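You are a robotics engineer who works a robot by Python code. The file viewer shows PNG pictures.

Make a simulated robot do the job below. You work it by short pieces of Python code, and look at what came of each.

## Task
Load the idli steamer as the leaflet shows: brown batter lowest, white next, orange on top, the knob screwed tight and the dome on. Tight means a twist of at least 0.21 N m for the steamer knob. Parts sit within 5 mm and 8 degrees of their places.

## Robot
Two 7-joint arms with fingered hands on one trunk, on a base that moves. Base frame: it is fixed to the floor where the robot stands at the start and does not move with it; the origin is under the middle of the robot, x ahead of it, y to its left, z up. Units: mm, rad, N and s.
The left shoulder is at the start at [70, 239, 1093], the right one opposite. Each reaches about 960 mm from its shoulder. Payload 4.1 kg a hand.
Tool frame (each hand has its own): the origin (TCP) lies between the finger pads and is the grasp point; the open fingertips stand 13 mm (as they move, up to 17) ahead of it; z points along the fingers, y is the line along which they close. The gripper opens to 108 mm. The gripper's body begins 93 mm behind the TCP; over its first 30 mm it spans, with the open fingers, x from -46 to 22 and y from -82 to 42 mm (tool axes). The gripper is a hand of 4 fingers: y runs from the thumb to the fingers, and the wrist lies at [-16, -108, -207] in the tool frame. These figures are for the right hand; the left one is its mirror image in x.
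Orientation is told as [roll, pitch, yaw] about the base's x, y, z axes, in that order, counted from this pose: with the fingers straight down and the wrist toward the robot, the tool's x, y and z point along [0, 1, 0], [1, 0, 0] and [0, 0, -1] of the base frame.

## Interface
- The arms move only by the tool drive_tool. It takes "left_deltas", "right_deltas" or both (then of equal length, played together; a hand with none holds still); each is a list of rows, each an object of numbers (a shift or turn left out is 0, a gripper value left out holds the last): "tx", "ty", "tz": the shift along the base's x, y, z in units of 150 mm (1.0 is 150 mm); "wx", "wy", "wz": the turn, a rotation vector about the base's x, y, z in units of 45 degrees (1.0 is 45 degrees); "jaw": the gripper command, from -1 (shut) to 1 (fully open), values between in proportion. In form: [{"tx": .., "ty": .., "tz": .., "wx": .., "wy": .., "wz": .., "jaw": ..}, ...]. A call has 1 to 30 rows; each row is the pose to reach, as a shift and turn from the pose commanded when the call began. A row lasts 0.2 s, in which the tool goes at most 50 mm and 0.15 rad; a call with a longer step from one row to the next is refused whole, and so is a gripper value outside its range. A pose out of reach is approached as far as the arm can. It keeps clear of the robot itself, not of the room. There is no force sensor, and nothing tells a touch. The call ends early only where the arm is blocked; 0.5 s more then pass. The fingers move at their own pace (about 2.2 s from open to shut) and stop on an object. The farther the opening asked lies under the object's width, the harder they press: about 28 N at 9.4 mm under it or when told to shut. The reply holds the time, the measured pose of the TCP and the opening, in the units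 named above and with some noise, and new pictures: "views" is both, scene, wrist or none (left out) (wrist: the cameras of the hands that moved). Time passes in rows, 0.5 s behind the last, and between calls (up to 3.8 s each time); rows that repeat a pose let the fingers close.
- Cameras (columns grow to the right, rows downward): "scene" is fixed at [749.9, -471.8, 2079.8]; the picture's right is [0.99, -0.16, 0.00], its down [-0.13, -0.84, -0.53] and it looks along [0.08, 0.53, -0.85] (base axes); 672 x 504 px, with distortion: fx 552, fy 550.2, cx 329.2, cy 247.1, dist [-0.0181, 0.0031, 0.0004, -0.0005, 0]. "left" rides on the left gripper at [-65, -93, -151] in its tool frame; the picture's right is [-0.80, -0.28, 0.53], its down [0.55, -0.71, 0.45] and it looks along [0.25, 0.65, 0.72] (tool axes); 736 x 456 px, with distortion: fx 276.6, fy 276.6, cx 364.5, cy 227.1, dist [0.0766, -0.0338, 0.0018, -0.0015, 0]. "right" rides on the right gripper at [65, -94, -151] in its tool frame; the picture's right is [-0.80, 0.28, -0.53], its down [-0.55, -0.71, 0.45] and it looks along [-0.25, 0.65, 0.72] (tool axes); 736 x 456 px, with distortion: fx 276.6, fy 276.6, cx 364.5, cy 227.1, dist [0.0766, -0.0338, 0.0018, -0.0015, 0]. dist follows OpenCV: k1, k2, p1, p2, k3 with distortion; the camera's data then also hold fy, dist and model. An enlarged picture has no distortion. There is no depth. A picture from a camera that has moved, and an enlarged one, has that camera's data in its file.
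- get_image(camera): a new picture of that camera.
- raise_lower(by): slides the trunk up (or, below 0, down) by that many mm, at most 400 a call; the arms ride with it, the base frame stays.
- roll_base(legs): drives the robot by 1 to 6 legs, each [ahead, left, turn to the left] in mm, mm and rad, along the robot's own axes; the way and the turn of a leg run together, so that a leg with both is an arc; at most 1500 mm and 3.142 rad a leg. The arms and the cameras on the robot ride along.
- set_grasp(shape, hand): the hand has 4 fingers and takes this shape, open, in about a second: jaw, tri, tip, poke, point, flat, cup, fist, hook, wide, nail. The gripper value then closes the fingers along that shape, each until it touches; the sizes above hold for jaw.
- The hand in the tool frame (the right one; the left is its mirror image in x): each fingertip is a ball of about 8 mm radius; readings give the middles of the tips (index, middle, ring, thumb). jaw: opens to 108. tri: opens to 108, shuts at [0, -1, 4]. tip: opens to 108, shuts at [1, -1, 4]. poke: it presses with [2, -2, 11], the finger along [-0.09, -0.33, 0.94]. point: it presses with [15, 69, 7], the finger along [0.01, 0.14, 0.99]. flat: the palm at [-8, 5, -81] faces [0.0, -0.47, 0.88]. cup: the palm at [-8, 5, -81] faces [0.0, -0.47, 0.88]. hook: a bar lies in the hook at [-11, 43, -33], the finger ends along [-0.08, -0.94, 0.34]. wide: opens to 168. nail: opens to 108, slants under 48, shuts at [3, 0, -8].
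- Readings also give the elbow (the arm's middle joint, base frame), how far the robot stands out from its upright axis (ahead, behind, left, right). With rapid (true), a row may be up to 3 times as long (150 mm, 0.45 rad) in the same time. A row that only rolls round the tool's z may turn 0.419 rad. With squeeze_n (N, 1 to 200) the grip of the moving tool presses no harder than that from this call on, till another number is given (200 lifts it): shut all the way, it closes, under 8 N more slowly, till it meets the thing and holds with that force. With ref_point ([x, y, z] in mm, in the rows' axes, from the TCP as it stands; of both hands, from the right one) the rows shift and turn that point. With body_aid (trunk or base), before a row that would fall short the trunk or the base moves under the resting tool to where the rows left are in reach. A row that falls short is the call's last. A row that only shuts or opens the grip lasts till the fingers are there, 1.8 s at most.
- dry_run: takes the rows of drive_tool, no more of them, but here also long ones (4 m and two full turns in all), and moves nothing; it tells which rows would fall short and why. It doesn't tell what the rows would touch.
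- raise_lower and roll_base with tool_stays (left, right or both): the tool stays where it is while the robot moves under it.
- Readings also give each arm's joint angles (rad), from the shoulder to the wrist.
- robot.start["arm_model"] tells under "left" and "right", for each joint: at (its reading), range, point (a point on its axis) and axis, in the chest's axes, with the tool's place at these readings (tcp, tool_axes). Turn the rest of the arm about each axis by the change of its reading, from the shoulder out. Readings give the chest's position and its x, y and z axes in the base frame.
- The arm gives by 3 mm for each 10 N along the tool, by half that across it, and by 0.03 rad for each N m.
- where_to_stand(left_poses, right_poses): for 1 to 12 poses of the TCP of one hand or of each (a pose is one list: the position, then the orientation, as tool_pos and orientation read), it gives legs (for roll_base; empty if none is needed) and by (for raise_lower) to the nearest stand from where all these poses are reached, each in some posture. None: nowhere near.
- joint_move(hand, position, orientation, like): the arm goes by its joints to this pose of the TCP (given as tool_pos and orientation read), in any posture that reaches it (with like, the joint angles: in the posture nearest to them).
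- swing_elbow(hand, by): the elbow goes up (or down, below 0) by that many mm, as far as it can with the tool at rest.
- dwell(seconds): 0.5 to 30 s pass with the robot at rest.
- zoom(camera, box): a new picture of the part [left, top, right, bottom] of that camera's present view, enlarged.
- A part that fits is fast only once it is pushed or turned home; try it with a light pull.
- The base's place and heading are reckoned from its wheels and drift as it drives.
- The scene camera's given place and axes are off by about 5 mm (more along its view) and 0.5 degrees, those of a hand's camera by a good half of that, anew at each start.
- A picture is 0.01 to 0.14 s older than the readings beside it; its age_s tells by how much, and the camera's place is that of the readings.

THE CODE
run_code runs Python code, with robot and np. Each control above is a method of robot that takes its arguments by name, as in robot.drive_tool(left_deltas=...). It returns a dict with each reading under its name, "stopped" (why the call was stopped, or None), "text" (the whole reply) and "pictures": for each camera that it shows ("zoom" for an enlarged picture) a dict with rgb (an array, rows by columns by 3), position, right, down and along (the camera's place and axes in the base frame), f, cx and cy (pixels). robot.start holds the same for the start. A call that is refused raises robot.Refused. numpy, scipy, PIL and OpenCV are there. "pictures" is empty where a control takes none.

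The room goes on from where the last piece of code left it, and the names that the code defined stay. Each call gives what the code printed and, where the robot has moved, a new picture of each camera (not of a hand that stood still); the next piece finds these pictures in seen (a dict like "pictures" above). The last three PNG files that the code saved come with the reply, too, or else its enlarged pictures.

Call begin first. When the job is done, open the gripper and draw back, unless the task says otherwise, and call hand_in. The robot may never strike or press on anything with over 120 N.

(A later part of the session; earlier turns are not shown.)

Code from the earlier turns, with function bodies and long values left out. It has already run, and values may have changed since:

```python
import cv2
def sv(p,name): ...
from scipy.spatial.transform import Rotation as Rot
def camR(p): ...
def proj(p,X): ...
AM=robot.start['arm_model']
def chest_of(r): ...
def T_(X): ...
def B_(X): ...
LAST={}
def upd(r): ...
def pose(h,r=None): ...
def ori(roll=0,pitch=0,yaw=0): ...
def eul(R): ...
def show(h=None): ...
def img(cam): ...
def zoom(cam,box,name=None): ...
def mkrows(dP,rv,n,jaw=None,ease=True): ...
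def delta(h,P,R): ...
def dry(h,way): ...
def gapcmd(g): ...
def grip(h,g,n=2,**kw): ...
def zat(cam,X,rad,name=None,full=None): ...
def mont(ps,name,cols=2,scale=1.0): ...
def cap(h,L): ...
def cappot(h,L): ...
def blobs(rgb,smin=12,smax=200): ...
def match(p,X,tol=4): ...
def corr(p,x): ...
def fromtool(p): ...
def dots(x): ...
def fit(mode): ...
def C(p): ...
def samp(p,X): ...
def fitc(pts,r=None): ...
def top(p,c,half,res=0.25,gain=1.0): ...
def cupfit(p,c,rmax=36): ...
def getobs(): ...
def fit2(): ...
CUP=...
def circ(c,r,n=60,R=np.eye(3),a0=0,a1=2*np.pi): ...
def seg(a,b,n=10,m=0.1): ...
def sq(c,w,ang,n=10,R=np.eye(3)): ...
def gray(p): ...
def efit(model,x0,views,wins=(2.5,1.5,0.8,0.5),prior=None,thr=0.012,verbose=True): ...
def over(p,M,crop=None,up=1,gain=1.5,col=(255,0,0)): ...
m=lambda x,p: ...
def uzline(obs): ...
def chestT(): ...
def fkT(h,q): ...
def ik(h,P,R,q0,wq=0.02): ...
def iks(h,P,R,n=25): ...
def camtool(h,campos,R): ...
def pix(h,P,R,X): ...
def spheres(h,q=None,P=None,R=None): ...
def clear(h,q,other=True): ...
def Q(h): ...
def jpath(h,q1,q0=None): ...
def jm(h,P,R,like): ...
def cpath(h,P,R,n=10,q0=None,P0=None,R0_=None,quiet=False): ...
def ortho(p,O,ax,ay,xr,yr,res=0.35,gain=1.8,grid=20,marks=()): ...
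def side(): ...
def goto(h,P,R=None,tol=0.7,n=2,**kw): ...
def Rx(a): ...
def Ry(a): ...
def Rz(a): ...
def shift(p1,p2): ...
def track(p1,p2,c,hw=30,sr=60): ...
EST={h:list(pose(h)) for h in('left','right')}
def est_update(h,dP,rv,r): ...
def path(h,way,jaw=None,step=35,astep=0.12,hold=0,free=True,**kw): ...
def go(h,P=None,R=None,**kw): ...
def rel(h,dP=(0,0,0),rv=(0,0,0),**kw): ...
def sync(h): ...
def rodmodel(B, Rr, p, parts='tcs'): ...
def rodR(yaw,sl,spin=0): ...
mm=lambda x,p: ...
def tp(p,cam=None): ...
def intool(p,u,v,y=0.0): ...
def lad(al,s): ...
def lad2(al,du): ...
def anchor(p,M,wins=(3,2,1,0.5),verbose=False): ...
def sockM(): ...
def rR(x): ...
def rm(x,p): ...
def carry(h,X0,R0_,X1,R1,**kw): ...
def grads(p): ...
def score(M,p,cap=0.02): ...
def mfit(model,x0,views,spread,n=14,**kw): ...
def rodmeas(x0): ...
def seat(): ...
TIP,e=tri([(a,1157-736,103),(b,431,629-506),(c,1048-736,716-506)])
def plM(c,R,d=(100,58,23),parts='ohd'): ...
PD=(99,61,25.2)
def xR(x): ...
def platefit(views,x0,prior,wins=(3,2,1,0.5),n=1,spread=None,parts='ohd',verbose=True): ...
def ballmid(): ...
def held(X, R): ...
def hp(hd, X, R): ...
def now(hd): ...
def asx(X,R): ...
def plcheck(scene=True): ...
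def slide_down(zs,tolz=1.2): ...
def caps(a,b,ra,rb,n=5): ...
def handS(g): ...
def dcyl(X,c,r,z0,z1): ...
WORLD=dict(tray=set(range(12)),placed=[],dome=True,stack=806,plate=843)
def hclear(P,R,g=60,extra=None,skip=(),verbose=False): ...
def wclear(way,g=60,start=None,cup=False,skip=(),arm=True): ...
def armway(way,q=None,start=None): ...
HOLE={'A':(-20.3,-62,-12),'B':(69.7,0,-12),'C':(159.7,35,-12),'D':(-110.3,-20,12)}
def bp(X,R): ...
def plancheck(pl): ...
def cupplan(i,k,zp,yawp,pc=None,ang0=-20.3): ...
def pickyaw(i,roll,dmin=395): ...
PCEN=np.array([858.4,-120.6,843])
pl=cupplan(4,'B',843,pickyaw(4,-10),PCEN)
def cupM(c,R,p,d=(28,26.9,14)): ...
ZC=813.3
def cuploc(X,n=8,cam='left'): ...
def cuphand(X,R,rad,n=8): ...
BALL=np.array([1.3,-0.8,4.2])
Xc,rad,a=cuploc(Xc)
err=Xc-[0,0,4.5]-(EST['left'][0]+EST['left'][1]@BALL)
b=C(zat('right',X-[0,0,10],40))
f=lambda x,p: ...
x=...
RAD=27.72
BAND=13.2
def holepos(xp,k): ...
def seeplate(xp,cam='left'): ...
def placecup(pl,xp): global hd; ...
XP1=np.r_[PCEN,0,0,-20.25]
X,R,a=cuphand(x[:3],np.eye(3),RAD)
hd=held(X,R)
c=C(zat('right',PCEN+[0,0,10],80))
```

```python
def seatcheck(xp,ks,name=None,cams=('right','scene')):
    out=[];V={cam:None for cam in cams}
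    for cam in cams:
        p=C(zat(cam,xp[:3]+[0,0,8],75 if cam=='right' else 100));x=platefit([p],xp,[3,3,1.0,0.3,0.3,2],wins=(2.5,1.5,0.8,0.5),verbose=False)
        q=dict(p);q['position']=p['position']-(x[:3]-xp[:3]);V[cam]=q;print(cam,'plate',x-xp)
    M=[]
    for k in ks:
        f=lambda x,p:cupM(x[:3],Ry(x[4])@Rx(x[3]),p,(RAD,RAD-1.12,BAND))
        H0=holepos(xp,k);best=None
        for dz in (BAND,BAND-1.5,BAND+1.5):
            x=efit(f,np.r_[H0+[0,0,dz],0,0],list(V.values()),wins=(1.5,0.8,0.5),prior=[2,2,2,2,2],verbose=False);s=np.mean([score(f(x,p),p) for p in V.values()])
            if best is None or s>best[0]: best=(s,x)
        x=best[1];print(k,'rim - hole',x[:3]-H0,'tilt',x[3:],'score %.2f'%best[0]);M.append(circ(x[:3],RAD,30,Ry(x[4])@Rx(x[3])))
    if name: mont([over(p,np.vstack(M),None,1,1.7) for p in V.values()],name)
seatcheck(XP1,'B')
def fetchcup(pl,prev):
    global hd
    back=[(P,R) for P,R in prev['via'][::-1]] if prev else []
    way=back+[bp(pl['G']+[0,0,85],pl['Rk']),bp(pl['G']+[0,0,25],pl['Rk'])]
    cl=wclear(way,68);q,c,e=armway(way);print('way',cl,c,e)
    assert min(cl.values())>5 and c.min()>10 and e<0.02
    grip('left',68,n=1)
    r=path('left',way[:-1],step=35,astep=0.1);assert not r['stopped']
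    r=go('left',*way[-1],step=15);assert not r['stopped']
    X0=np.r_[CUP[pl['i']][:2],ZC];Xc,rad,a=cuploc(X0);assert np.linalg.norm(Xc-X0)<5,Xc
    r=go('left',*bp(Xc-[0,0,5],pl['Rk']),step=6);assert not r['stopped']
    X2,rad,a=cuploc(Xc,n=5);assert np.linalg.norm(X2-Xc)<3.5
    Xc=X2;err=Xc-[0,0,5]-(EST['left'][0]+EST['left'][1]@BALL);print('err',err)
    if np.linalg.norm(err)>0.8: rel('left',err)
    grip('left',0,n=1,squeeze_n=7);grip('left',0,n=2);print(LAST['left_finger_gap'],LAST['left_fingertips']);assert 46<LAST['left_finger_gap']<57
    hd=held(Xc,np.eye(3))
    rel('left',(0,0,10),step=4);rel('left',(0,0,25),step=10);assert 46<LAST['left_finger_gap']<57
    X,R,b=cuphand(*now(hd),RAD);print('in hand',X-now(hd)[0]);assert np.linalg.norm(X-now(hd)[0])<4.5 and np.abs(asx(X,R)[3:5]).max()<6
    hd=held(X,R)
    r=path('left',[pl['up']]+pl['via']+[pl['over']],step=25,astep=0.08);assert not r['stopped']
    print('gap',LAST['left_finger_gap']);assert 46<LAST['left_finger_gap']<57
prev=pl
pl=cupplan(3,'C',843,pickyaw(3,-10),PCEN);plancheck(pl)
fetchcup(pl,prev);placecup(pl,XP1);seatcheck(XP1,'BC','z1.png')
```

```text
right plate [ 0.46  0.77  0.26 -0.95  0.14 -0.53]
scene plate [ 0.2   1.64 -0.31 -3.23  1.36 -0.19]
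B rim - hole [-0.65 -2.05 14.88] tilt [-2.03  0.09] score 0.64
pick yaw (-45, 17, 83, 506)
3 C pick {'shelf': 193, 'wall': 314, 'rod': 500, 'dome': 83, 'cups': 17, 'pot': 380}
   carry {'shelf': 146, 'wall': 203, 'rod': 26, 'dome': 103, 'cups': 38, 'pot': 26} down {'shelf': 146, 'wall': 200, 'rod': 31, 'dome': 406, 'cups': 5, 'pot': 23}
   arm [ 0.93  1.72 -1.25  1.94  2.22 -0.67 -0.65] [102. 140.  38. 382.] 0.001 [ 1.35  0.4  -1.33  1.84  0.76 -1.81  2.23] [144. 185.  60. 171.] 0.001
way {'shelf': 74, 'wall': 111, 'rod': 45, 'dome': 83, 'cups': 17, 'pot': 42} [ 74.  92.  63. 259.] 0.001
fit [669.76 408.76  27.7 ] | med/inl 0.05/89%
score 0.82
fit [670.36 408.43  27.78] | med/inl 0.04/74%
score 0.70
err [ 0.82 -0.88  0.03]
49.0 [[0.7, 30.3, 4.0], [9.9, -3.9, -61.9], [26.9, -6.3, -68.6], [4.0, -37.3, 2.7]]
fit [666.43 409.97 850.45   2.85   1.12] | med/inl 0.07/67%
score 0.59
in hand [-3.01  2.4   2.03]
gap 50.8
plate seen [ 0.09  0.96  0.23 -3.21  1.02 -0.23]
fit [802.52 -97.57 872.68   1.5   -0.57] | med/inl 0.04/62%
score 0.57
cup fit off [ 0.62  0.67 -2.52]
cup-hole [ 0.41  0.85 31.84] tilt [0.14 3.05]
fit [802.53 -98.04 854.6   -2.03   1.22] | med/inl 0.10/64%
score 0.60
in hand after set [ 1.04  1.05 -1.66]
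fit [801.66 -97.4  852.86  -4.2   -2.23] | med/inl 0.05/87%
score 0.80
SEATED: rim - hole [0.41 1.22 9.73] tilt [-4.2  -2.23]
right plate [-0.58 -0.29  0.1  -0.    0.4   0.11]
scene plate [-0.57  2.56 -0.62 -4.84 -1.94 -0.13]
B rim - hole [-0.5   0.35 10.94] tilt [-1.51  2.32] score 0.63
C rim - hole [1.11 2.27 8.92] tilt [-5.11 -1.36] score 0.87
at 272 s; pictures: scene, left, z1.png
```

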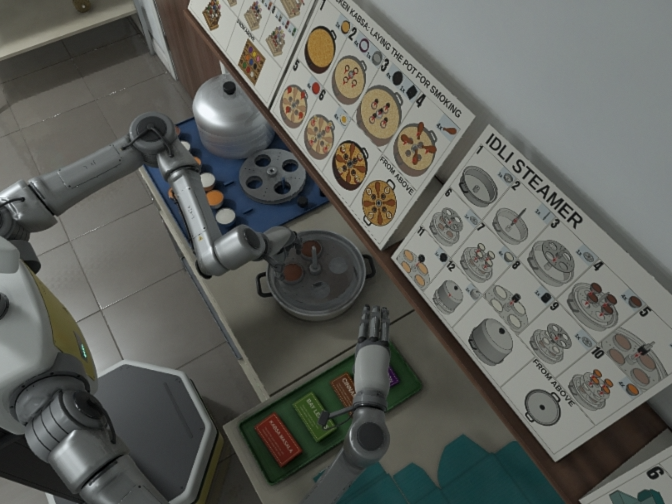

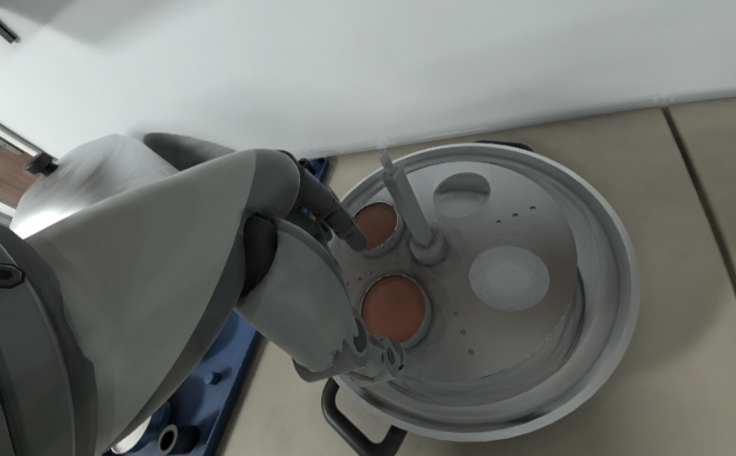

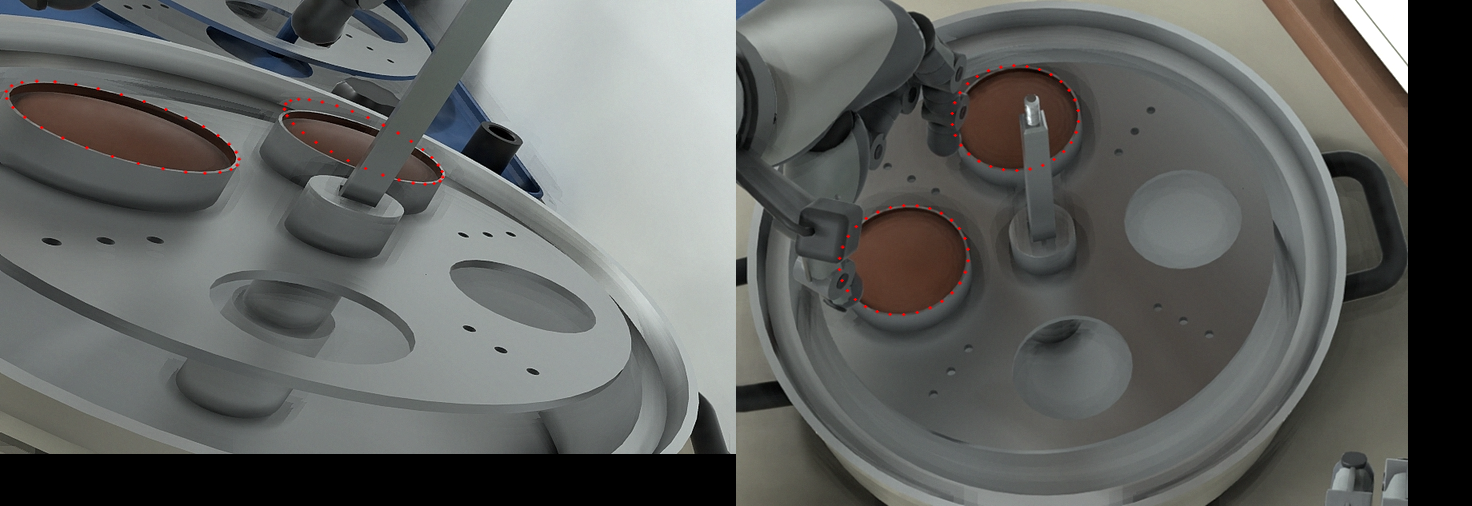

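```python
def tiltfit(p,xp,zfix=False):
    best=None;f=lambda x,p:plM(x[:3],xR(x),PD,'ohd')
    for t in [(xp[3],xp[4]),(0,0),(-3,0),(3,0),(0,3),(0,-3),(-3,3),(-3,-3),(3,3),(3,-3)]:
        x=efit(f,np.r_[xp[:3],t,xp[5]],[p],wins=(2.5,1.5,0.8),prior=[3,3,0.1 if zfix else 1.0,3,3,2],verbose=False);s=score(f(x,p),p)
        if best is None or s>best[0]: best=(s,x)
    x=efit(f,best[1],[p],wins=(0.8,0.5),prior=[3,3,0.1 if zfix else 1.0,3,3,2],verbose=False);return x,best[0]
def seeplate(xp,cam='left'):
    a=C(zat(cam,xp[:3],105));x,s=tiltfit(a,xp);return x,a
def holepos(xp,k):
    ang=np.radians(HOLE[k][0]+20.3);return xp[:3]+xR(xp)@[61*np.cos(ang),61*np.sin(ang),0]
def level(x): return np.r_[x[:3],0,0,x[5]]
OPP=dict(A='C',C='A',B='D',D='B')
def placecup(pl,xp,first):
    global hd
    x,a=seeplate(xp);Hc=holepos(x,pl['k']);print('plate seen',x-xp);assert np.linalg.norm(x[:3]-xp[:3])<4
    go('left',*hp(hd,Hc+[0,0,BAND+19],np.eye(3) if np.abs(asx(*now(hd))[3:5]).max()>2.5 and False else now(hd)[1]),step=8)
    X,R,b=cuphand(*now(hd),RAD,n=6);d=X-now(hd)[0]
    if np.linalg.norm(d)<3.5: hd=held(X,R)
    else: print('cup fit off',d)
    x,a=seeplate(np.r_[xp[:3],x[3:]]);Hc=holepos(x,pl['k']);X,R=now(hd);print('cup-hole',X-Hc,'tilt',asx(X,R)[3:5]);assert np.linalg.norm((X-Hc)[:2])<4
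    zend=x[2]+BAND-(2.0 if first else 0.3)
    path('left',[hp(hd,Hc+[0,0,BAND+12],R),hp(hd,np.r_[Hc[:2],zend],R)],step=3,free=False)
    grip('left',66);rel('left',(0,0,12),step=6);go('left',*pl['over'],step=15)
    WORLD['placed'].append(holepos(xp,pl['k'])+[0,0,BAND]);WORLD['tray'].discard(pl['i'])
    x,a=seeplate(xp);n=xR(x);X,R,b=cuphand(holepos(x,pl['k'])+n[:,2]*BAND,n@Rz(-x[5]),RAD,n=5)
    print('plate now',x-xp,'SEATED: rim - hole',(X-holepos(x,pl['k']))@n,'tilt to plate %.1f'%np.degrees(np.arccos(R[:,2]@n[:,2])))
def seatcheck(xp,ks,name=None,cams=('right','scene')):
    V={};xs_=[]
    for cam in cams:
        p=C(zat(cam,xp[:3]+[0,0,8],85 if cam=='right' else 100));x,s=tiltfit(p,xp,cam=='scene');V[cam]=p;xs_.append(x);print(cam,'plate',x-xp,'%.2f'%s)
    x0=xs_[-1]
    for (cam,p),x in zip(list(V.items()),xs_):
        q=dict(p);q['position']=p['position']-(x[:3]-x0[:3]);V[cam]=q
    M=[];n=xR(x0)
    for k in ks:
        f=lambda x,p:cupM(x[:3],Ry(x[4])@Rx(x[3]),p,(RAD,RAD-1.12,BAND))
        H0=holepos(x0,k);best=None
        for dz in (BAND,BAND-1.5,BAND+1.5):
            x=efit(f,np.r_[H0+n[:,2]*dz,x0[3:5]],list(V.values()),wins=(1.5,0.8,0.5),prior=[2,2,2,2,2],verbose=False);s=np.mean([score(f(x,p),p) for p in V.values()])
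            if best is None or s>best[0]: best=(s,x)
        x=best[1];print(k,'rim - hole',(x[:3]-H0)@n,'tilt',x[3:]-x0[3:5],'score %.2f'%best[0]);M.append(circ(x[:3],RAD,30,Ry(x[4])@Rx(x[3])))
    if name: mont([over(p,np.vstack(M),None,1,1.7) for p in V.values()],name,scale=0.8)
seatcheck(XP1,'BC')
prev=pl
pl=cupplan(1,'D',843,pickyaw(1,15,350),PCEN);plancheck(pl)
```

```text
right plate [ 0.18  1.3  -0.63 -4.85 -1.96 -0.15] 0.76
scene plate [-0.72  2.25 -0.01 -4.94 -1.9  -0.14] 0.74
B rim - hole [ 0.53  0.83 12.87] tilt [-0.57 -0.04] score 0.79
C rim - hole [ 0.44  1.29 12.74] tilt [-0.15  0.09] score 0.89
pick yaw (45, 14, 163, 376)
1 D pick {'shelf': 203, 'wall': 328, 'rod': 271, 'dome': 163, 'cups': 14, 'pot': 176}
   carry {'shelf': 109, 'wall': 160, 'rod': 26, 'dome': 168, 'cups': 24, 'pot': 26} down {'shelf': 109, 'wall': 157, 'rod': 32, 'dome': 521, 'cups': 35, 'pot': 32}
   arm [ 1.34  1.14 -1.69  2.4   0.97 -1.82  2.29] [158. 218.  41. 248.] 0.0 [ 1.64  0.23 -1.6   1.49  0.95 -1.4   1.48] [107. 133.  63. 109.] 0.0
at 272 s; pictures: 587_zoom.png, 589_zoom.png
```

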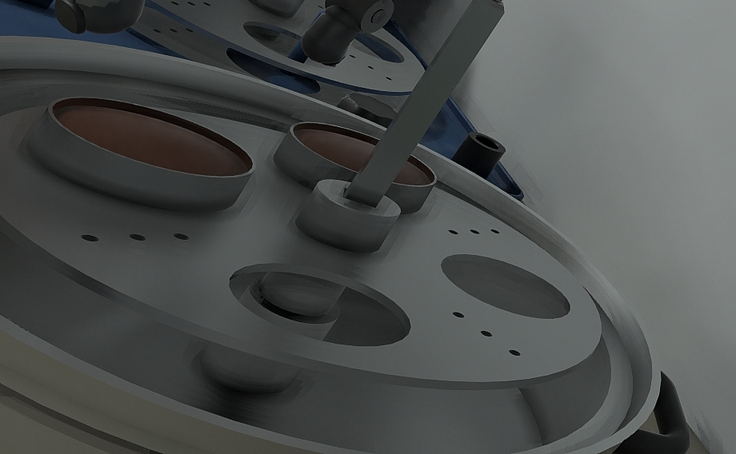

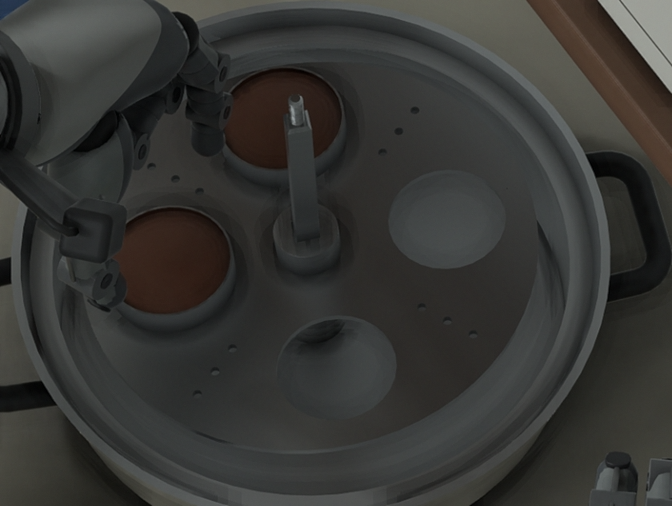

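```python
fetchcup(pl,prev);placecup(pl,XP1,False);seatcheck(XP1,'BCD','z1.png')
prev=pl
pl=cupplan(11,'A',843,pickyaw(11,-10),PCEN);plancheck(pl)
```

```text
way {'shelf': 147, 'wall': 201, 'rod': 33, 'dome': 163, 'cups': 16, 'pot': 42} [154. 196.  66. 185.] 0.0
fit [666.13 256.93  27.69] | med/inl 0.04/100%
score 1.00
fit [666.73 256.63  27.65] | med/inl 0.04/79%
score 0.77
err [ 0.43 -0.65  0.66]
50.8 [[0.0, 28.7, 3.9], [9.2, -3.5, -62.9], [27.3, -6.0, -69.7], [4.6, -38.1, 3.3]]
fit [663.13 254.22 848.66  -0.09   0.39] | med/inl 0.06/72%
score 0.58
in hand [-2.82 -2.33 -0.54]
gap 49.3
plate seen [-1.83  0.96  0.19 -4.86 -0.93 -0.35]
fit [ 835.57 -175.94  879.3    -0.49    0.07] | med/inl 0.04/66%
score 0.61
cup-hole [-0.45 -0.49 32.47] tilt [-0.49  0.07]
fit [ 835.05 -175.14  857.01   -0.6     0.32] | med/inl 0.08/91%
score 0.92
plate now [-1.07  2.48 -0.31 -0.27 -1.26  0.42] SEATED: rim - hole [-1.28 -0.16 14.54] tilt to plate 1.6
right plate [-0.12  0.83 -1.44 -0.41 -1.19  0.42] 0.71
scene plate [-1.28  1.06 -0.01 -0.71 -1.18  0.37] 0.49
B rim - hole [ 0.12 -1.16 13.71] tilt [0.18 0.13] score 0.62
C rim - hole [ 0.32  1.51 12.64] tilt [0.13 0.17] score 0.61
D rim - hole [ 0.04  1.   12.47] tilt [-0.11 -0.33] score 0.80
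pick yaw (45, 18, 62, 515)
11 A pick {'shelf': 184, 'wall': 261, 'rod': 578, 'dome': 62, 'cups': 18, 'pot': 475}
   carry {'shelf': 38, 'wall': 59, 'rod': 24, 'dome': 17, 'cups': 15, 'pot': 26} down {'shelf': 38, 'wall': 68, 'rod': 23, 'dome': 349, 'cups': 7, 'pot': 16}
   arm [ 1.15  1.71 -1.76  1.89  0.71 -0.67  1.89] [128. 157.  38. 267.] 0.0 [ 1.54  0.39 -1.4   1.09  1.84 -0.81 -0.06] [ 28.  50.  60. 211.] 0.0
at 298 s; pictures: scene, left, z1.png
```

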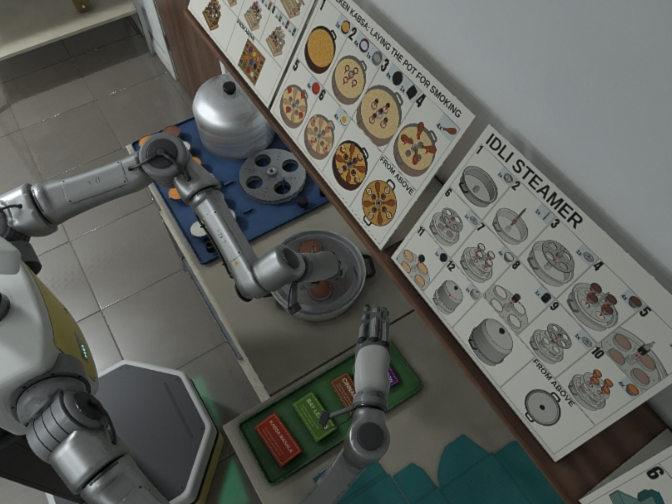

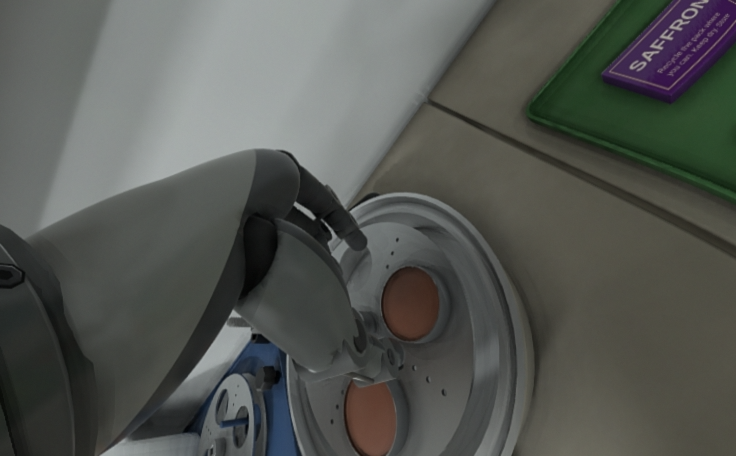

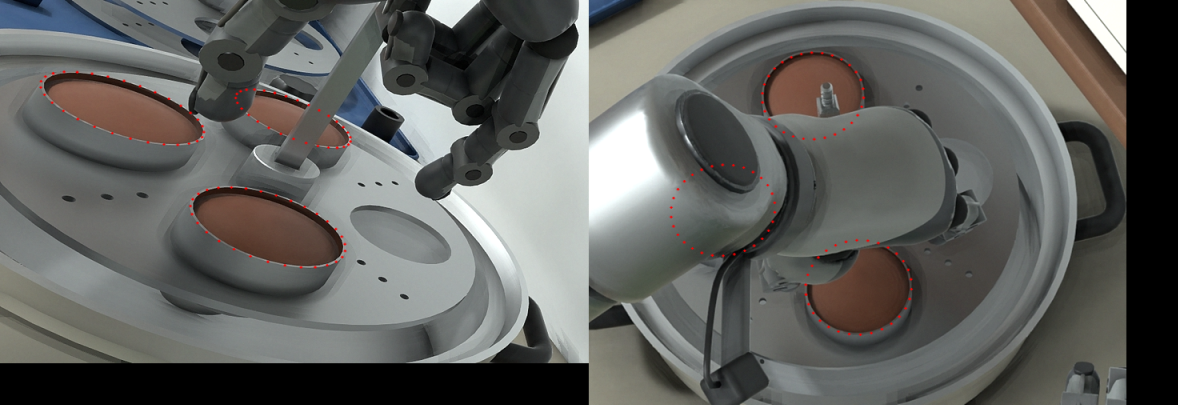

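```python
path('left',prev['via'][::-1]+[bp((760,140,900),Rz(-50)@ori(-10,0,0))],step=35,astep=0.1);show('left')
P,R=EST['left'];W=P+R@[16,-108,-207];print(W)
p=C(zat('scene',W,130));q=C(img('right'));print(proj(q,W))
ims=[]
for p in (p,C(zat('right',W,130))):
    Rc=camR(p);ims.append(ortho(p,W,Rc[:,0],Rc[:,1],(-150,150),(-130,130),res=0.5,gain=1.2,marks=[(0,0,60),(0,0,80)]))
mont(ims,'z1.png')
```

```text
left [761.95 140.45 905.4 ] [-10.2    0.29 -49.76] gap 68.1 tip q [ 1.6   1.3  -1.67  2.1   1.72 -0.57  0.24] elb [ 492.03  483.48 1215.2 ]
[ 732.19  255.73 1106.49]
[[111.03   7.03]]
at 302 s; pictures: scene, left, z1.png
```

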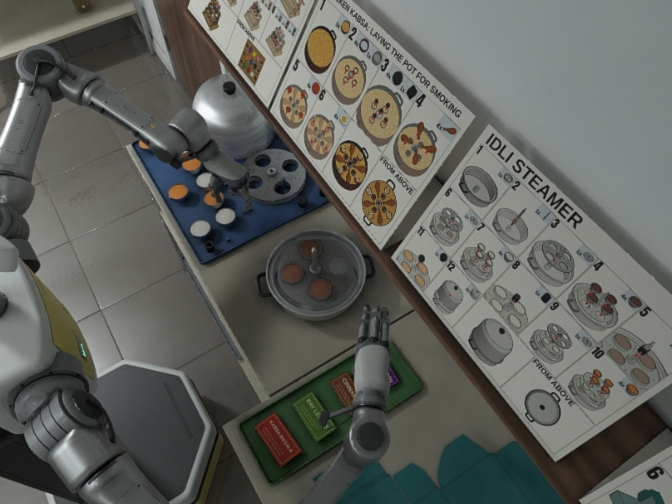

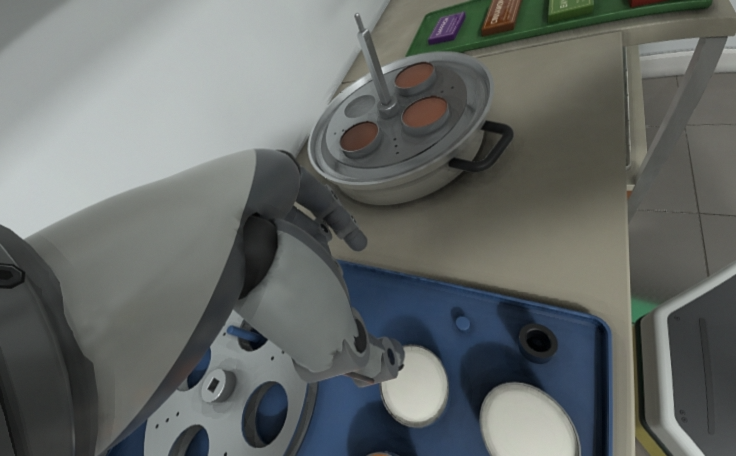

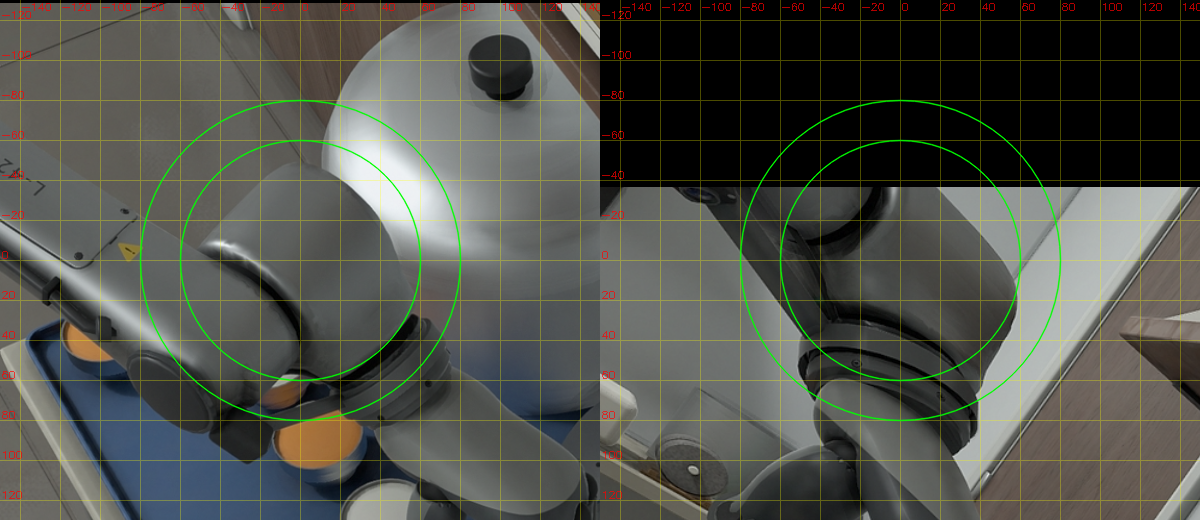

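```python
def axes(h,q):
    m=AM[h];R=np.eye(3);out=[]
    for i in range(7):
        a=np.array(m['axis'][i],float);a/=np.linalg.norm(a);out.append(R@a);R=R@Rot.from_rotvec(a*(q[i]-m['at'][i])).as_matrix()
    return np.array(out)@chestT()[1].T
ax=axes('left',Q('left'))[5];ps=C(img('scene'));print(ax,ax@camR(ps))
sg6=np.sign((ax@camR(ps))[:2]@[-1,1]);print(sg6)
def spheres(h,q=None,P=None,R=None):
    sx=1 if h=='left' else -1
    P,R,pts=fkT(h,q)
    H=[(12,-10,-105,42),(14,20,-85,30),(14,-45,-125,40),(16,-75,-163,42),(16,-108,-207,56),(-65,-93,-151,26),(0,-45,-50,18),(10,40,-45,28),(0,0,0,14)]
    S=[np.r_[P+R@np.array([sx*a,b,c]),r] for a,b,c,r in H]
    a6=axes(h,q)[5]*sg6*sx
    for a,b,r0,r1 in [(pts[5]+a6*65,pts[4]+a6*15,44,55),(pts[4],pts[3],55,72),(pts[3],pts[2],72,60)]:
        for s in np.linspace(0,1,5): S.append(np.r_[a+(b-a)*s,r0+(r1-r0)*s])
    return np.array(S)
S=spheres('left',Q('left'));im=ps['rgb'].copy()
for h in('left','right'):
  for s in spheres(h,Q(h)):
    c_=proj(ps,s[:3])[0];cv2.circle(im,tuple(int(v) for v in c_),int(s[3]*ps['f']/((s[:3]-ps['position'])@ps['along'])),(255,0,0),1)
sv(im,'z1.png')
way=pl['via']+[pl['over'],pl['down']];q=Q('left');Pp,Rp=EST['left']
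for P,R in way: q,cl,e=cpath('left',P,R,4,q,Pp,Rp);Pp,Rp=P,R;print('   elbow',fkT('left',q)[2][3],'a6',axes('left',q)[5]*sg6)
```

```text
[-0.87 -0.49  0.03] [-0.47  0.73 -0.49]
1.0
left path clear [117. 227. 132. 476.] ikerr 0.000 q [ 1.48  1.34 -1.64  2.24  1.11 -0.64  1.01]
   elbow [ 478.88  498.79 1193.59] a6 [-0.89 -0.2  -0.41]
left path clear [ 42.  63. 132. 376.] ikerr 0.000 q [ 1.5   0.74 -1.37  1.34  1.87 -0.84 -0.05]
   elbow [ 617.89  329.46 1142.02] a6 [-0.75 -0.63  0.2 ]
left path clear [ 42.  66. 132. 222.] ikerr 0.000 q [ 1.58  0.41 -1.37  1.11  1.85 -0.86 -0.04]
   elbow [ 643.83  200.8  1134.81] a6 [-0.82 -0.54  0.19]
left path clear [ 53.  75.  88. 224.] ikerr 0.000 q [ 1.52  0.38 -1.39  1.09  1.82 -0.81 -0.06]
   elbow [ 643.92  197.35 1109.7 ] a6 [-0.8  -0.56  0.21]
at 302 s; pictures: z1.png
```

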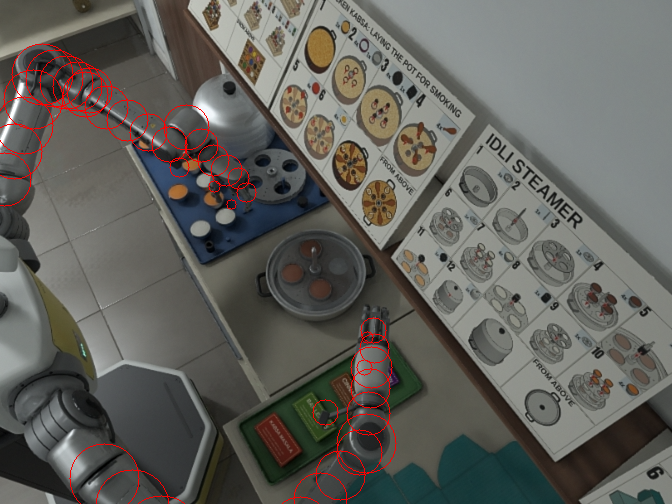

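```python
pl=cupplan(11,'A',843,-35,PCEN);pl['via']=[bp((715,440,896),Rz(-30)@ori(-10,0,0))]+pl['via'];plancheck(pl)
go('left',*bp((690,400,900),Rz(-35)@ori(-10,0,0)))
fetchcup(pl,None);show('left');placecup(pl,XP1,False)
path('left',pl['via'][::-1][:2],step=25,astep=0.1);seatcheck(XP1,'ABCD','z1.png')
```

```text
11 A pick {'shelf': 141, 'wall': 240, 'rod': 643, 'dome': 22, 'cups': 24, 'pot': 523}
   carry {'shelf': 38, 'wall': 59, 'rod': 24, 'dome': 29, 'cups': 15, 'pot': 26} down {'shelf': 38, 'wall': 68, 'rod': 23, 'dome': 349, 'cups': 7, 'pot': 16}
   arm [ 1.12  1.53 -1.47  1.22  2.54 -0.94 -1.01] [115. 228.  45. 568.] 0.0 [ 1.49  0.38 -1.33  1.09  1.75 -0.85 -0.04] [ 42.  63.  67. 222.] 0.0
way {'shelf': 142, 'wall': 240, 'rod': 495, 'dome': 22, 'cups': 17, 'pot': 382} [130. 236.  70. 575.] 0.0
fit [746.13 561.96  28.  ] | med/inl 0.04/94%
score 0.82
fit [745.   562.9   27.78] | med/inl 0.03/71%
score 0.65
err [-0.76  1.43 -0.27]
51.6 [[-0.6, 30.8, 3.9], [8.6, -2.5, -62.4], [26.6, -5.1, -71.0], [3.8, -37.5, 2.4]]
fit [742.16 564.85 847.5   -0.5   -0.92] | med/inl 0.04/66%
score 0.60
in hand [-1.5   1.46 -1.27]
gap 51.1
left [ 916.36 -141.5   900.2 ] [-10.31   0.   -57.78] gap 51.1 tip q [ 1.64  0.43 -1.45  1.12  1.94 -0.81 -0.04] elb [ 642.51  202.01 1150.6 ]
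plate seen [-1.75  0.68 -0.37 -0.32 -1.44  0.47]
fit [ 914.24 -139.81  877.43   -0.68    0.43] | med/inl 0.05/66%
score 0.58
cup-hole [-0.67  0.41 34.07] tilt [-0.68  0.43]
fit [ 915.22 -141.11  855.47    2.26   -0.87] | med/inl 0.06/75%
score 0.69
plate now [ 0.82  1.03  2.36  2.67 -0.96 -1.26] SEATED: rim - hole [-1.01  0.96 10.16] tilt to plate 0.4
right plate [ 0.52  0.17 -1.1   0.08 -0.06 -0.01] 0.66
scene plate [-0.27  0.46 -0.03 -0.18  0.14 -0.05] 0.79
A rim - hole [-0.08 -0.65 12.76] tilt [-0.11 -0.04] score 0.92
B rim - hole [ 0.28  0.63 13.1 ] tilt [-0.43 -0.38] score 0.79
C rim - hole [ 0.76  0.72 12.81] tilt [-0.12 -0.59] score 0.90
D rim - hole [-0.02  1.2  12.36] tilt [-0.02 -0.54] score 0.91
at 336 s; pictures: scene, left, z1.png
```

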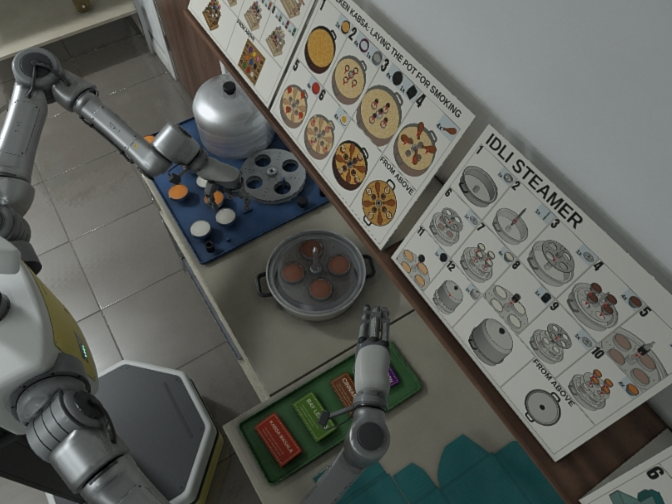

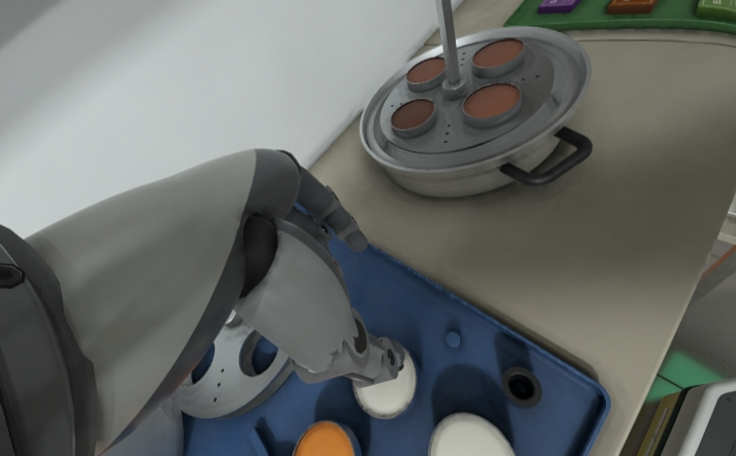

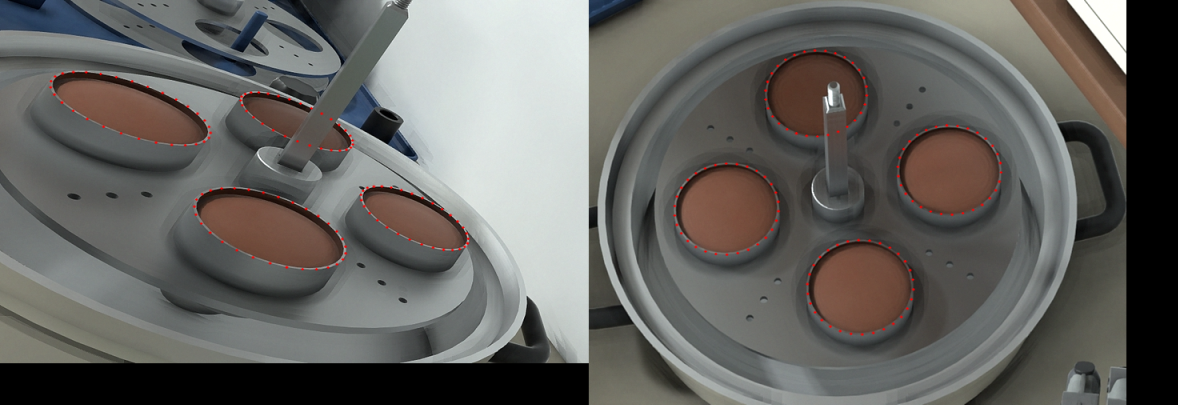

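```python
S1=np.array([663.5,121.5,809.3])
def spM(c,R,p,d):
    c=np.array(c);v=(p['position']-c)@R;a=np.arctan2(v[1],v[0]);dl=np.arccos(min(0.99,d[0]/np.hypot(*v[:2])))
    o=[circ(c,d[0],36,R),circ(c,d[1],28,R),circ(c-R[:,2]*d[2],d[0],14,R,a-1.2,a+1.2)]
    for s in(-1,1):
        e=R@[d[0]*np.cos(a+s*dl),d[0]*np.sin(a+s*dl),0];o.append(seg(c+e,c+e-R[:,2]*d[2],8))
    return np.vstack(o)
a=C(zat('left',S1-[0,0,10],25));b=C(zat('scene',S1,25));c=C(zat('right',S1-[0,0,10],25))
f=lambda x,p:spM(x[:3],np.eye(3),p,x[3:6])
x=mfit(f,np.r_[S1,12,7.7,25],[a,b,c],np.array([1,1,1.5,0.3,0.3,1.5]),n=10,wins=(2,1,0.5),prior=[3,3,3,1,1,3],thr=0.006)
mont([over(p,f(x,p),150,1,2.5) for p in (a,b,c)],'z1.png',cols=3,scale=1.3);S1=x[:3];SD=x[3:6]
BALL=np.array([0.3,-0.8,3.6]);sh=fkT('left',Q('left'))[2][1]
for yaw in range(-60,50,15):
    R=Rz(yaw)@ori(-28,0,0);P,_=bp(S1-[0,0,7],R);print(yaw,hclear(P,R,38)['cups'],round(np.linalg.norm(P+R@[16,-108,-207]-sh)),armway([(P+[0,0,60],R),(P,R)]))
```

```text
fit [663.55 123.22 808.8   11.95   7.53  25.27] | med/inl 0.06/96% 0.24/86% -1.00/0%
score 0.63
-60 -5 475 (array([ 1.26,  1.26, -1.48,  2.07,  2.13, -0.63, -0.22]), array([151., 252.,  29., 476.]), np.float64(0.0))
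-45 0 439 (array([ 1.36,  1.33, -1.72,  2.22,  1.74, -0.33,  0.29]), array([159., 251.,  29., 485.]), np.float64(0.0))
-30 7 401 (array([ 1.17,  1.39, -1.68,  2.31,  0.84, -0.32,  1.2 ]), array([167., 252.,  29., 489.]), np.float64(0.0))
-15 7 363 (array([ 0.98,  1.39, -1.53,  2.37,  0.41, -0.52,  1.7 ]), array([175., 252.,  29., 492.]), np.float64(0.0))
0 7 329 (array([ 1.2 ,  1.37, -1.87,  2.41,  0.03, -0.7 ,  2.28]), array([183., 252.,  29., 495.]), np.float64(0.002))
15 7 303 (array([ 1.72,  1.14, -2.52,  2.43, -0.2 , -0.95,  2.98]), array([191., 253.,  29., 498.]), np.float64(0.047))
30 6 289 (array([ 1.57,  1.11, -2.32,  2.5 ,  0.01, -1.24,  2.99]), array([198., 254.,  25., 500.]), np.float64(0.308))
45 -2 290 (array([ 0.43,  0.7 , -0.95,  2.5 , -0.02, -1.94,  2.09]), array([205., 255.,  26., 447.]), np.float64(0.514))
at 336 s; pictures: z1.png
```

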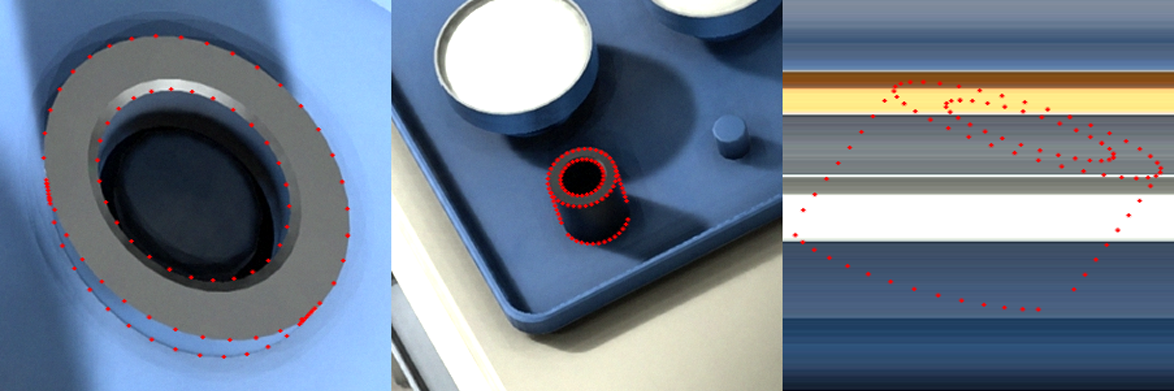

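```python
SD=(11.95,7.5,25.5)
def sploc(X,R=np.eye(3),free=False,n=6,views=None):
    V=views or [C(zat('left',X-[0,0,5],22))]
    f=lambda x,p:spM(x[:3],Ry(x[4])@Rx(x[3]),p,SD)
    x=mfit(f,np.r_[X,asx(X,R)[3:5]],V,np.array([1.5,1.5,1 if free else 0,2 if free else 0,2 if free else 0]),n=n,wins=(1.5,0.8,0.4),prior=[3,3,1.5 if free else 0.02,3 if free else 0.02,3 if free else 0.02],thr=0.006)
    return x[:3],Ry(x[4])@Rx(x[3]),V[0]
def pinch(Xt,depth,Rk,loc,sq,gaplim):
    """at hover over a round part whose top middle is about Xt"""
    global hd
    X,_,a=loc(Xt);assert np.linalg.norm(X-Xt)<6,X
    r=go('left',*bp(X-[0,0,depth],Rk),step=6);assert not r['stopped']
    X2,_,a=loc(X);assert np.linalg.norm(X2-X)<3.5,X2
    err=X2-[0,0,depth]-(EST['left'][0]+EST['left'][1]@BALL);print('err',err)
    if np.linalg.norm(err)>0.7: rel('left',err)
    grip('left',0,n=1,squeeze_n=sq);grip('left',0,n=2);print(LAST['left_finger_gap'],LAST['left_fingertips']);assert gaplim[0]<LAST['left_finger_gap']<gaplim[1]
    hd=held(X2,np.eye(3))
    rel('left',(0,0,10),step=4)
Rk=Rz(-15)@ori(-28,0,0)
grip('left',38)
path('left',[bp(S1+[0,0,70],Rk)],step=30);go('left',*bp(S1+[0,0,20],Rk),step=12);show('left')
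pinch(S1,7,Rk,sploc,8,(16,26))
rel('left',(0,0,40),step=12);print(LAST['left_finger_gap'],LAST['left_fingertips'])
X,R,a=sploc(*now(hd),free=True);print(X-now(hd)[0]);hd=held(X,R)
mont([over(a,spM(X,R,a,SD),None,1,2.5)],'z1.png',cols=1,scale=0.8)
```

```text
left [663.67 124.91 831.9 ] [-27.96  -0.06 -15.04] gap 37.4 tip q [ 1.06  1.42 -1.56  2.42  0.46 -0.53  1.71] elb [ 423.83  542.42 1114.9 ]
fit [664.03 121.07 808.8   -0.    -0.  ] | med/inl 0.11/92%
score 0.67
fit [662.67 121.48 808.8   -0.     0.  ] | med/inl 0.07/94%
score 0.69
err [-1.55  0.07  0.46]
22.7 [[-0.7, 17.4, 4.3], [9.2, -4.4, -60.1], [26.9, -6.4, -68.5], [-0.2, -16.7, 3.0]]
22.5 [[0.3, 20.0, 3.7], [8.8, -3.1, -63.0], [26.8, -5.0, -70.0], [-0.2, -16.7, 3.0]]
fit [665.23 120.57 855.43  -4.3    1.07] | med/inl 0.15/77%
score 0.30
[ 1.92 -1.57 -3.23]
at 348 s; pictures: scene, left, z1.png
```

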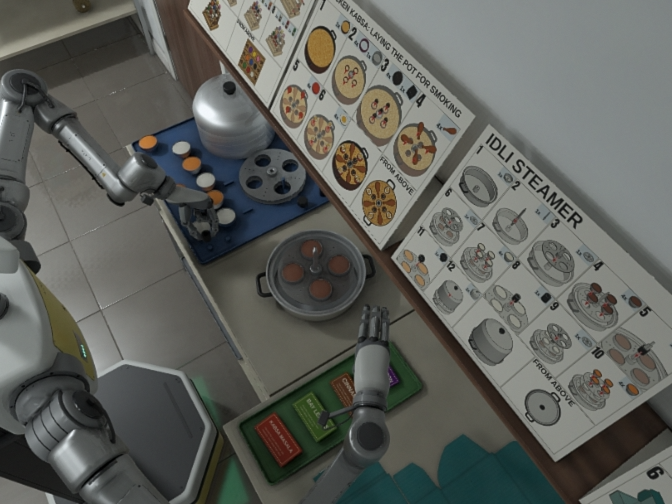

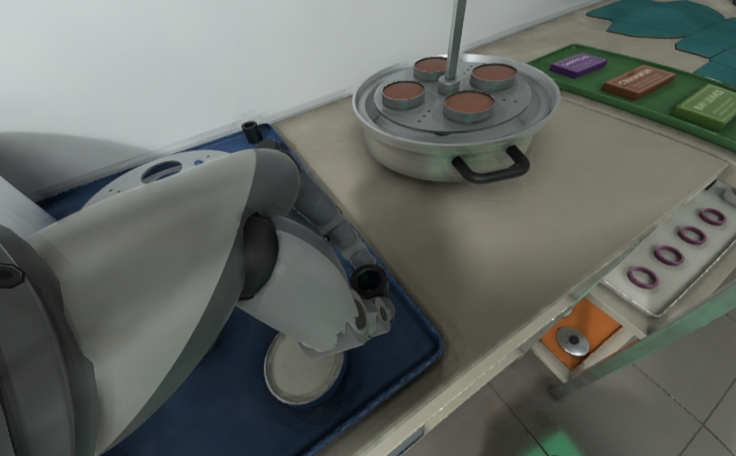

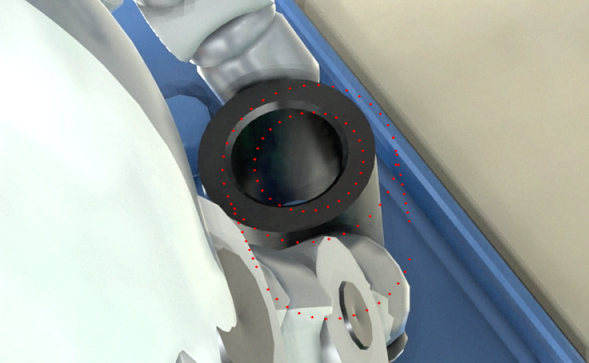

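```python
Rl=Rz(15)@ori(-28,0,0)
way=[bp((740,60,960),Rz(0)@ori(-28,0,0)),bp((800,-50,995),Rl),bp(np.r_[TIP[:2],995],Rl)]
print(wclear(way,24),armway(way))
path('left',way,step=25,astep=0.08);print(LAST['left_finger_gap'],LAST['left_fingertips'])
X=EST['left'][0]+EST['left'][1]@BALL+[0,0,7]
a=C(zat('left',X-[0,0,10],25));b=C(zat('right',X-[0,0,25],35));c=C(zat('scene',X,25))
f=lambda x,p:spM(x[:3],Ry(x[4])@Rx(x[3]),p,SD)
x=mfit(f,np.r_[X,0,0],[a,b,c],np.array([3,3,2,6,6]),n=30,wins=(2,1,0.5),prior=[4,4,4,8,8],thr=0.006)
mont([over(p,f(x,p),170,1,2.5) for p in (a,b,c)],'z1.png',cols=3,scale=1.3)
```

```text
{'shelf': 79, 'wall': 151, 'rod': 29, 'dome': 235, 'cups': 40, 'pot': 123} (array([ 1.66,  0.68, -1.46,  1.87,  0.91, -1.18,  2.17]), array([ 77., 138., 106., 246.]), np.float64(0.0))
18.2 [[-0.1, 19.1, 4.8], [8.9, -1.9, -62.7], [28.3, -3.8, -71.7], [0.0, -15.9, 2.7]]
fit [ 859.73 -117.72 1002.75   -1.12    2.54] | med/inl 0.19/74% 0.10/79% 0.17/88%
score 0.63
at 351 s; pictures: scene, left, z1.png
```

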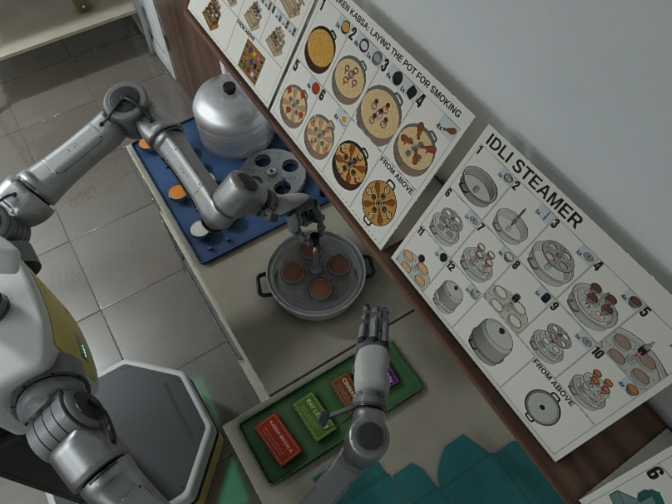

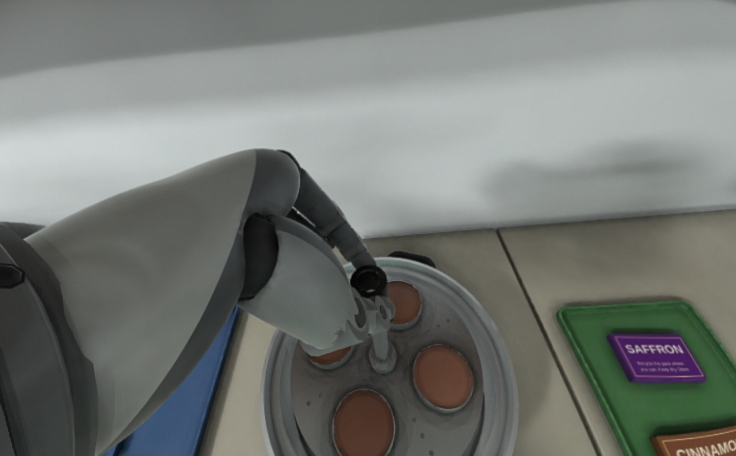

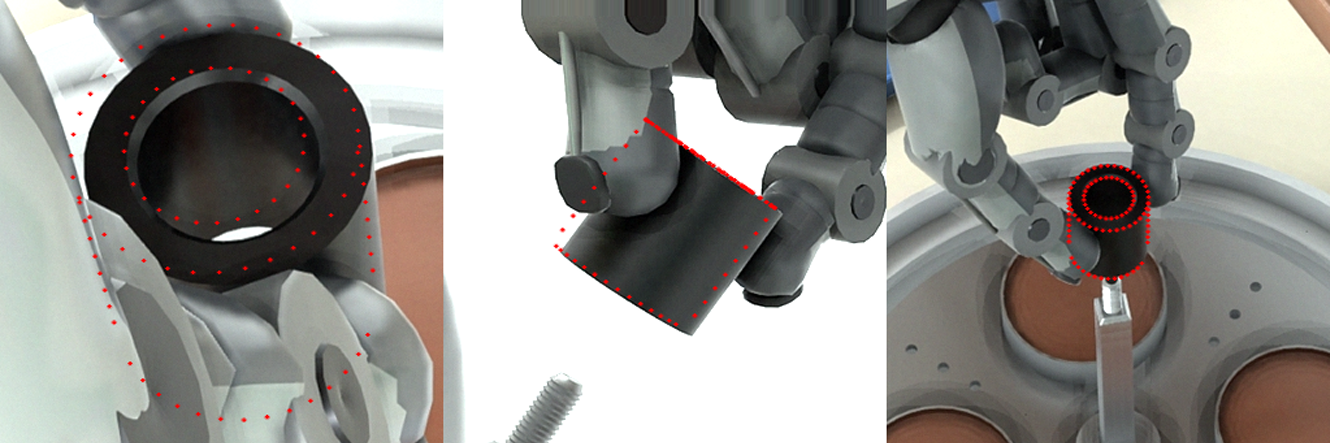

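```python
def topM(p,T=None,zlow=-55,zstud=-15):
    T=TIP if T is None else T;Rr=Rz(-20.4);c=(p['position']-T)@Rr;out=[]
    for sx in(-1,1):
        for sy in(-1,1):
            if sx*c[0]>5 or sy*c[1]>5: out.append(seg(T+Rr@[5*sx,5*sy,zlow],T+Rr@[5*sx,5*sy,-18.5],14,0))
    a=np.arctan2(c[1],c[0])
    for s in(-1,1):
        e=2.8*np.array([np.cos(a+s*np.pi/2),np.sin(a+s*np.pi/2)]);out.append(seg(T+Rr@np.r_[e,zstud],T+Rr@np.r_[e,-1.5],8,0))
    out.append(circ(T,2.1,16));
    k=[T+Rr@[5*sx,5*sy,-17.6] for sx,sy in((1,1),(-1,1),(-1,-1),(1,-1))]
    for i in range(4):
        mid=(k[i]+k[(i+1)%4])/2-T
        if (mid@Rr)[:2]@c[:2]>0: out.append(seg(k[i],k[(i+1)%4],8))
    return np.vstack(out)
def anchor2(p,M,rad=3.0,st=0.35):
    R=camR(p);best=None
    for i in np.arange(-rad,rad+.01,st):
        for j in np.arange(-rad,rad+.01,st):
            s=score(np.c_[M[:,:3]+R[:,0]*i+R[:,1]*j,M[:,3:]],p)
            if best is None or s>best[0]: best=(s,i,j)
    f=lambda x,pp:np.c_[M[:,:3]+R[:,0]*x[0]+R[:,1]*x[1],M[:,3:]]
    x=efit(f,best[1:],[p],wins=(0.5,0.4),verbose=False,thr=0.006,prior=[0.5,0.5])
    q=dict(p);q['shift']=R[:,0]*x[0]+R[:,1]*x[1];q['position']=p['position']-q['shift'];print('anchor',p['cam'],x,'%.2f'%best[0]);return q
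def relfit(mod,x0,spread,prior,rad=30,n=16,zlow=-55,name='z1.png',left=True):
    """mod(x5,p): edge model; fit against the rod's top in the right and scene views"""
    X=x0[:3]
    b=C(zat('right',(X+TIP)/2-[0,0,15],rad));c=C(zat('scene',X,25));V=[anchor2(p,topM(p,zlow=zlow)) for p in(b,c)]
    if left: V.append(C(zat('left',X-[0,0,10],25)))
    def f(x,p):
        M=mod(x,p)
        if p['cam']=='left': R=camR(p);M=np.c_[M[:,:3]+R[:,0]*x[-2]+R[:,1]*x[-1],M[:,3:]]
        return M
    x=mfit(f,np.r_[x0,0,0],V,np.r_[spread,1.5,1.5],n=n,wins=(2,1,0.5),prior=list(prior)+[2,2],thr=0.006)
    if name: mont([over(p,np.vstack([f(x,p)]+([topM(p,zlow=zlow)] if p['cam']!='left' else [])),170,1,2.2) for p in V],name,cols=3,scale=1.3)
    return x[:-2]
spm=lambda x,p:spM(x[:3],Ry(x[4])@Rx(x[3]),p,SD)
x=relfit(spm,x,[1.5,1.5,1,3,3],[3,3,3,5,5],rad=40)
R=Ry(x[4])@Rx(x[3]);print('bottom - stud',x[:3]-R[:,2]*SD[2]-TIP)
```

```text
anchor right [0.64 1.64] 0.81
anchor scene [-0.3  -0.63] 0.87
fit [ 859.38 -118.87 1003.77   -1.08    2.25   -0.01    1.23] | med/inl 0.07/85% 0.11/86% 0.14/88%
score 0.76
bottom - stud [ 0.42  1.51 17.29]
at 351 s; pictures: z1.png
```

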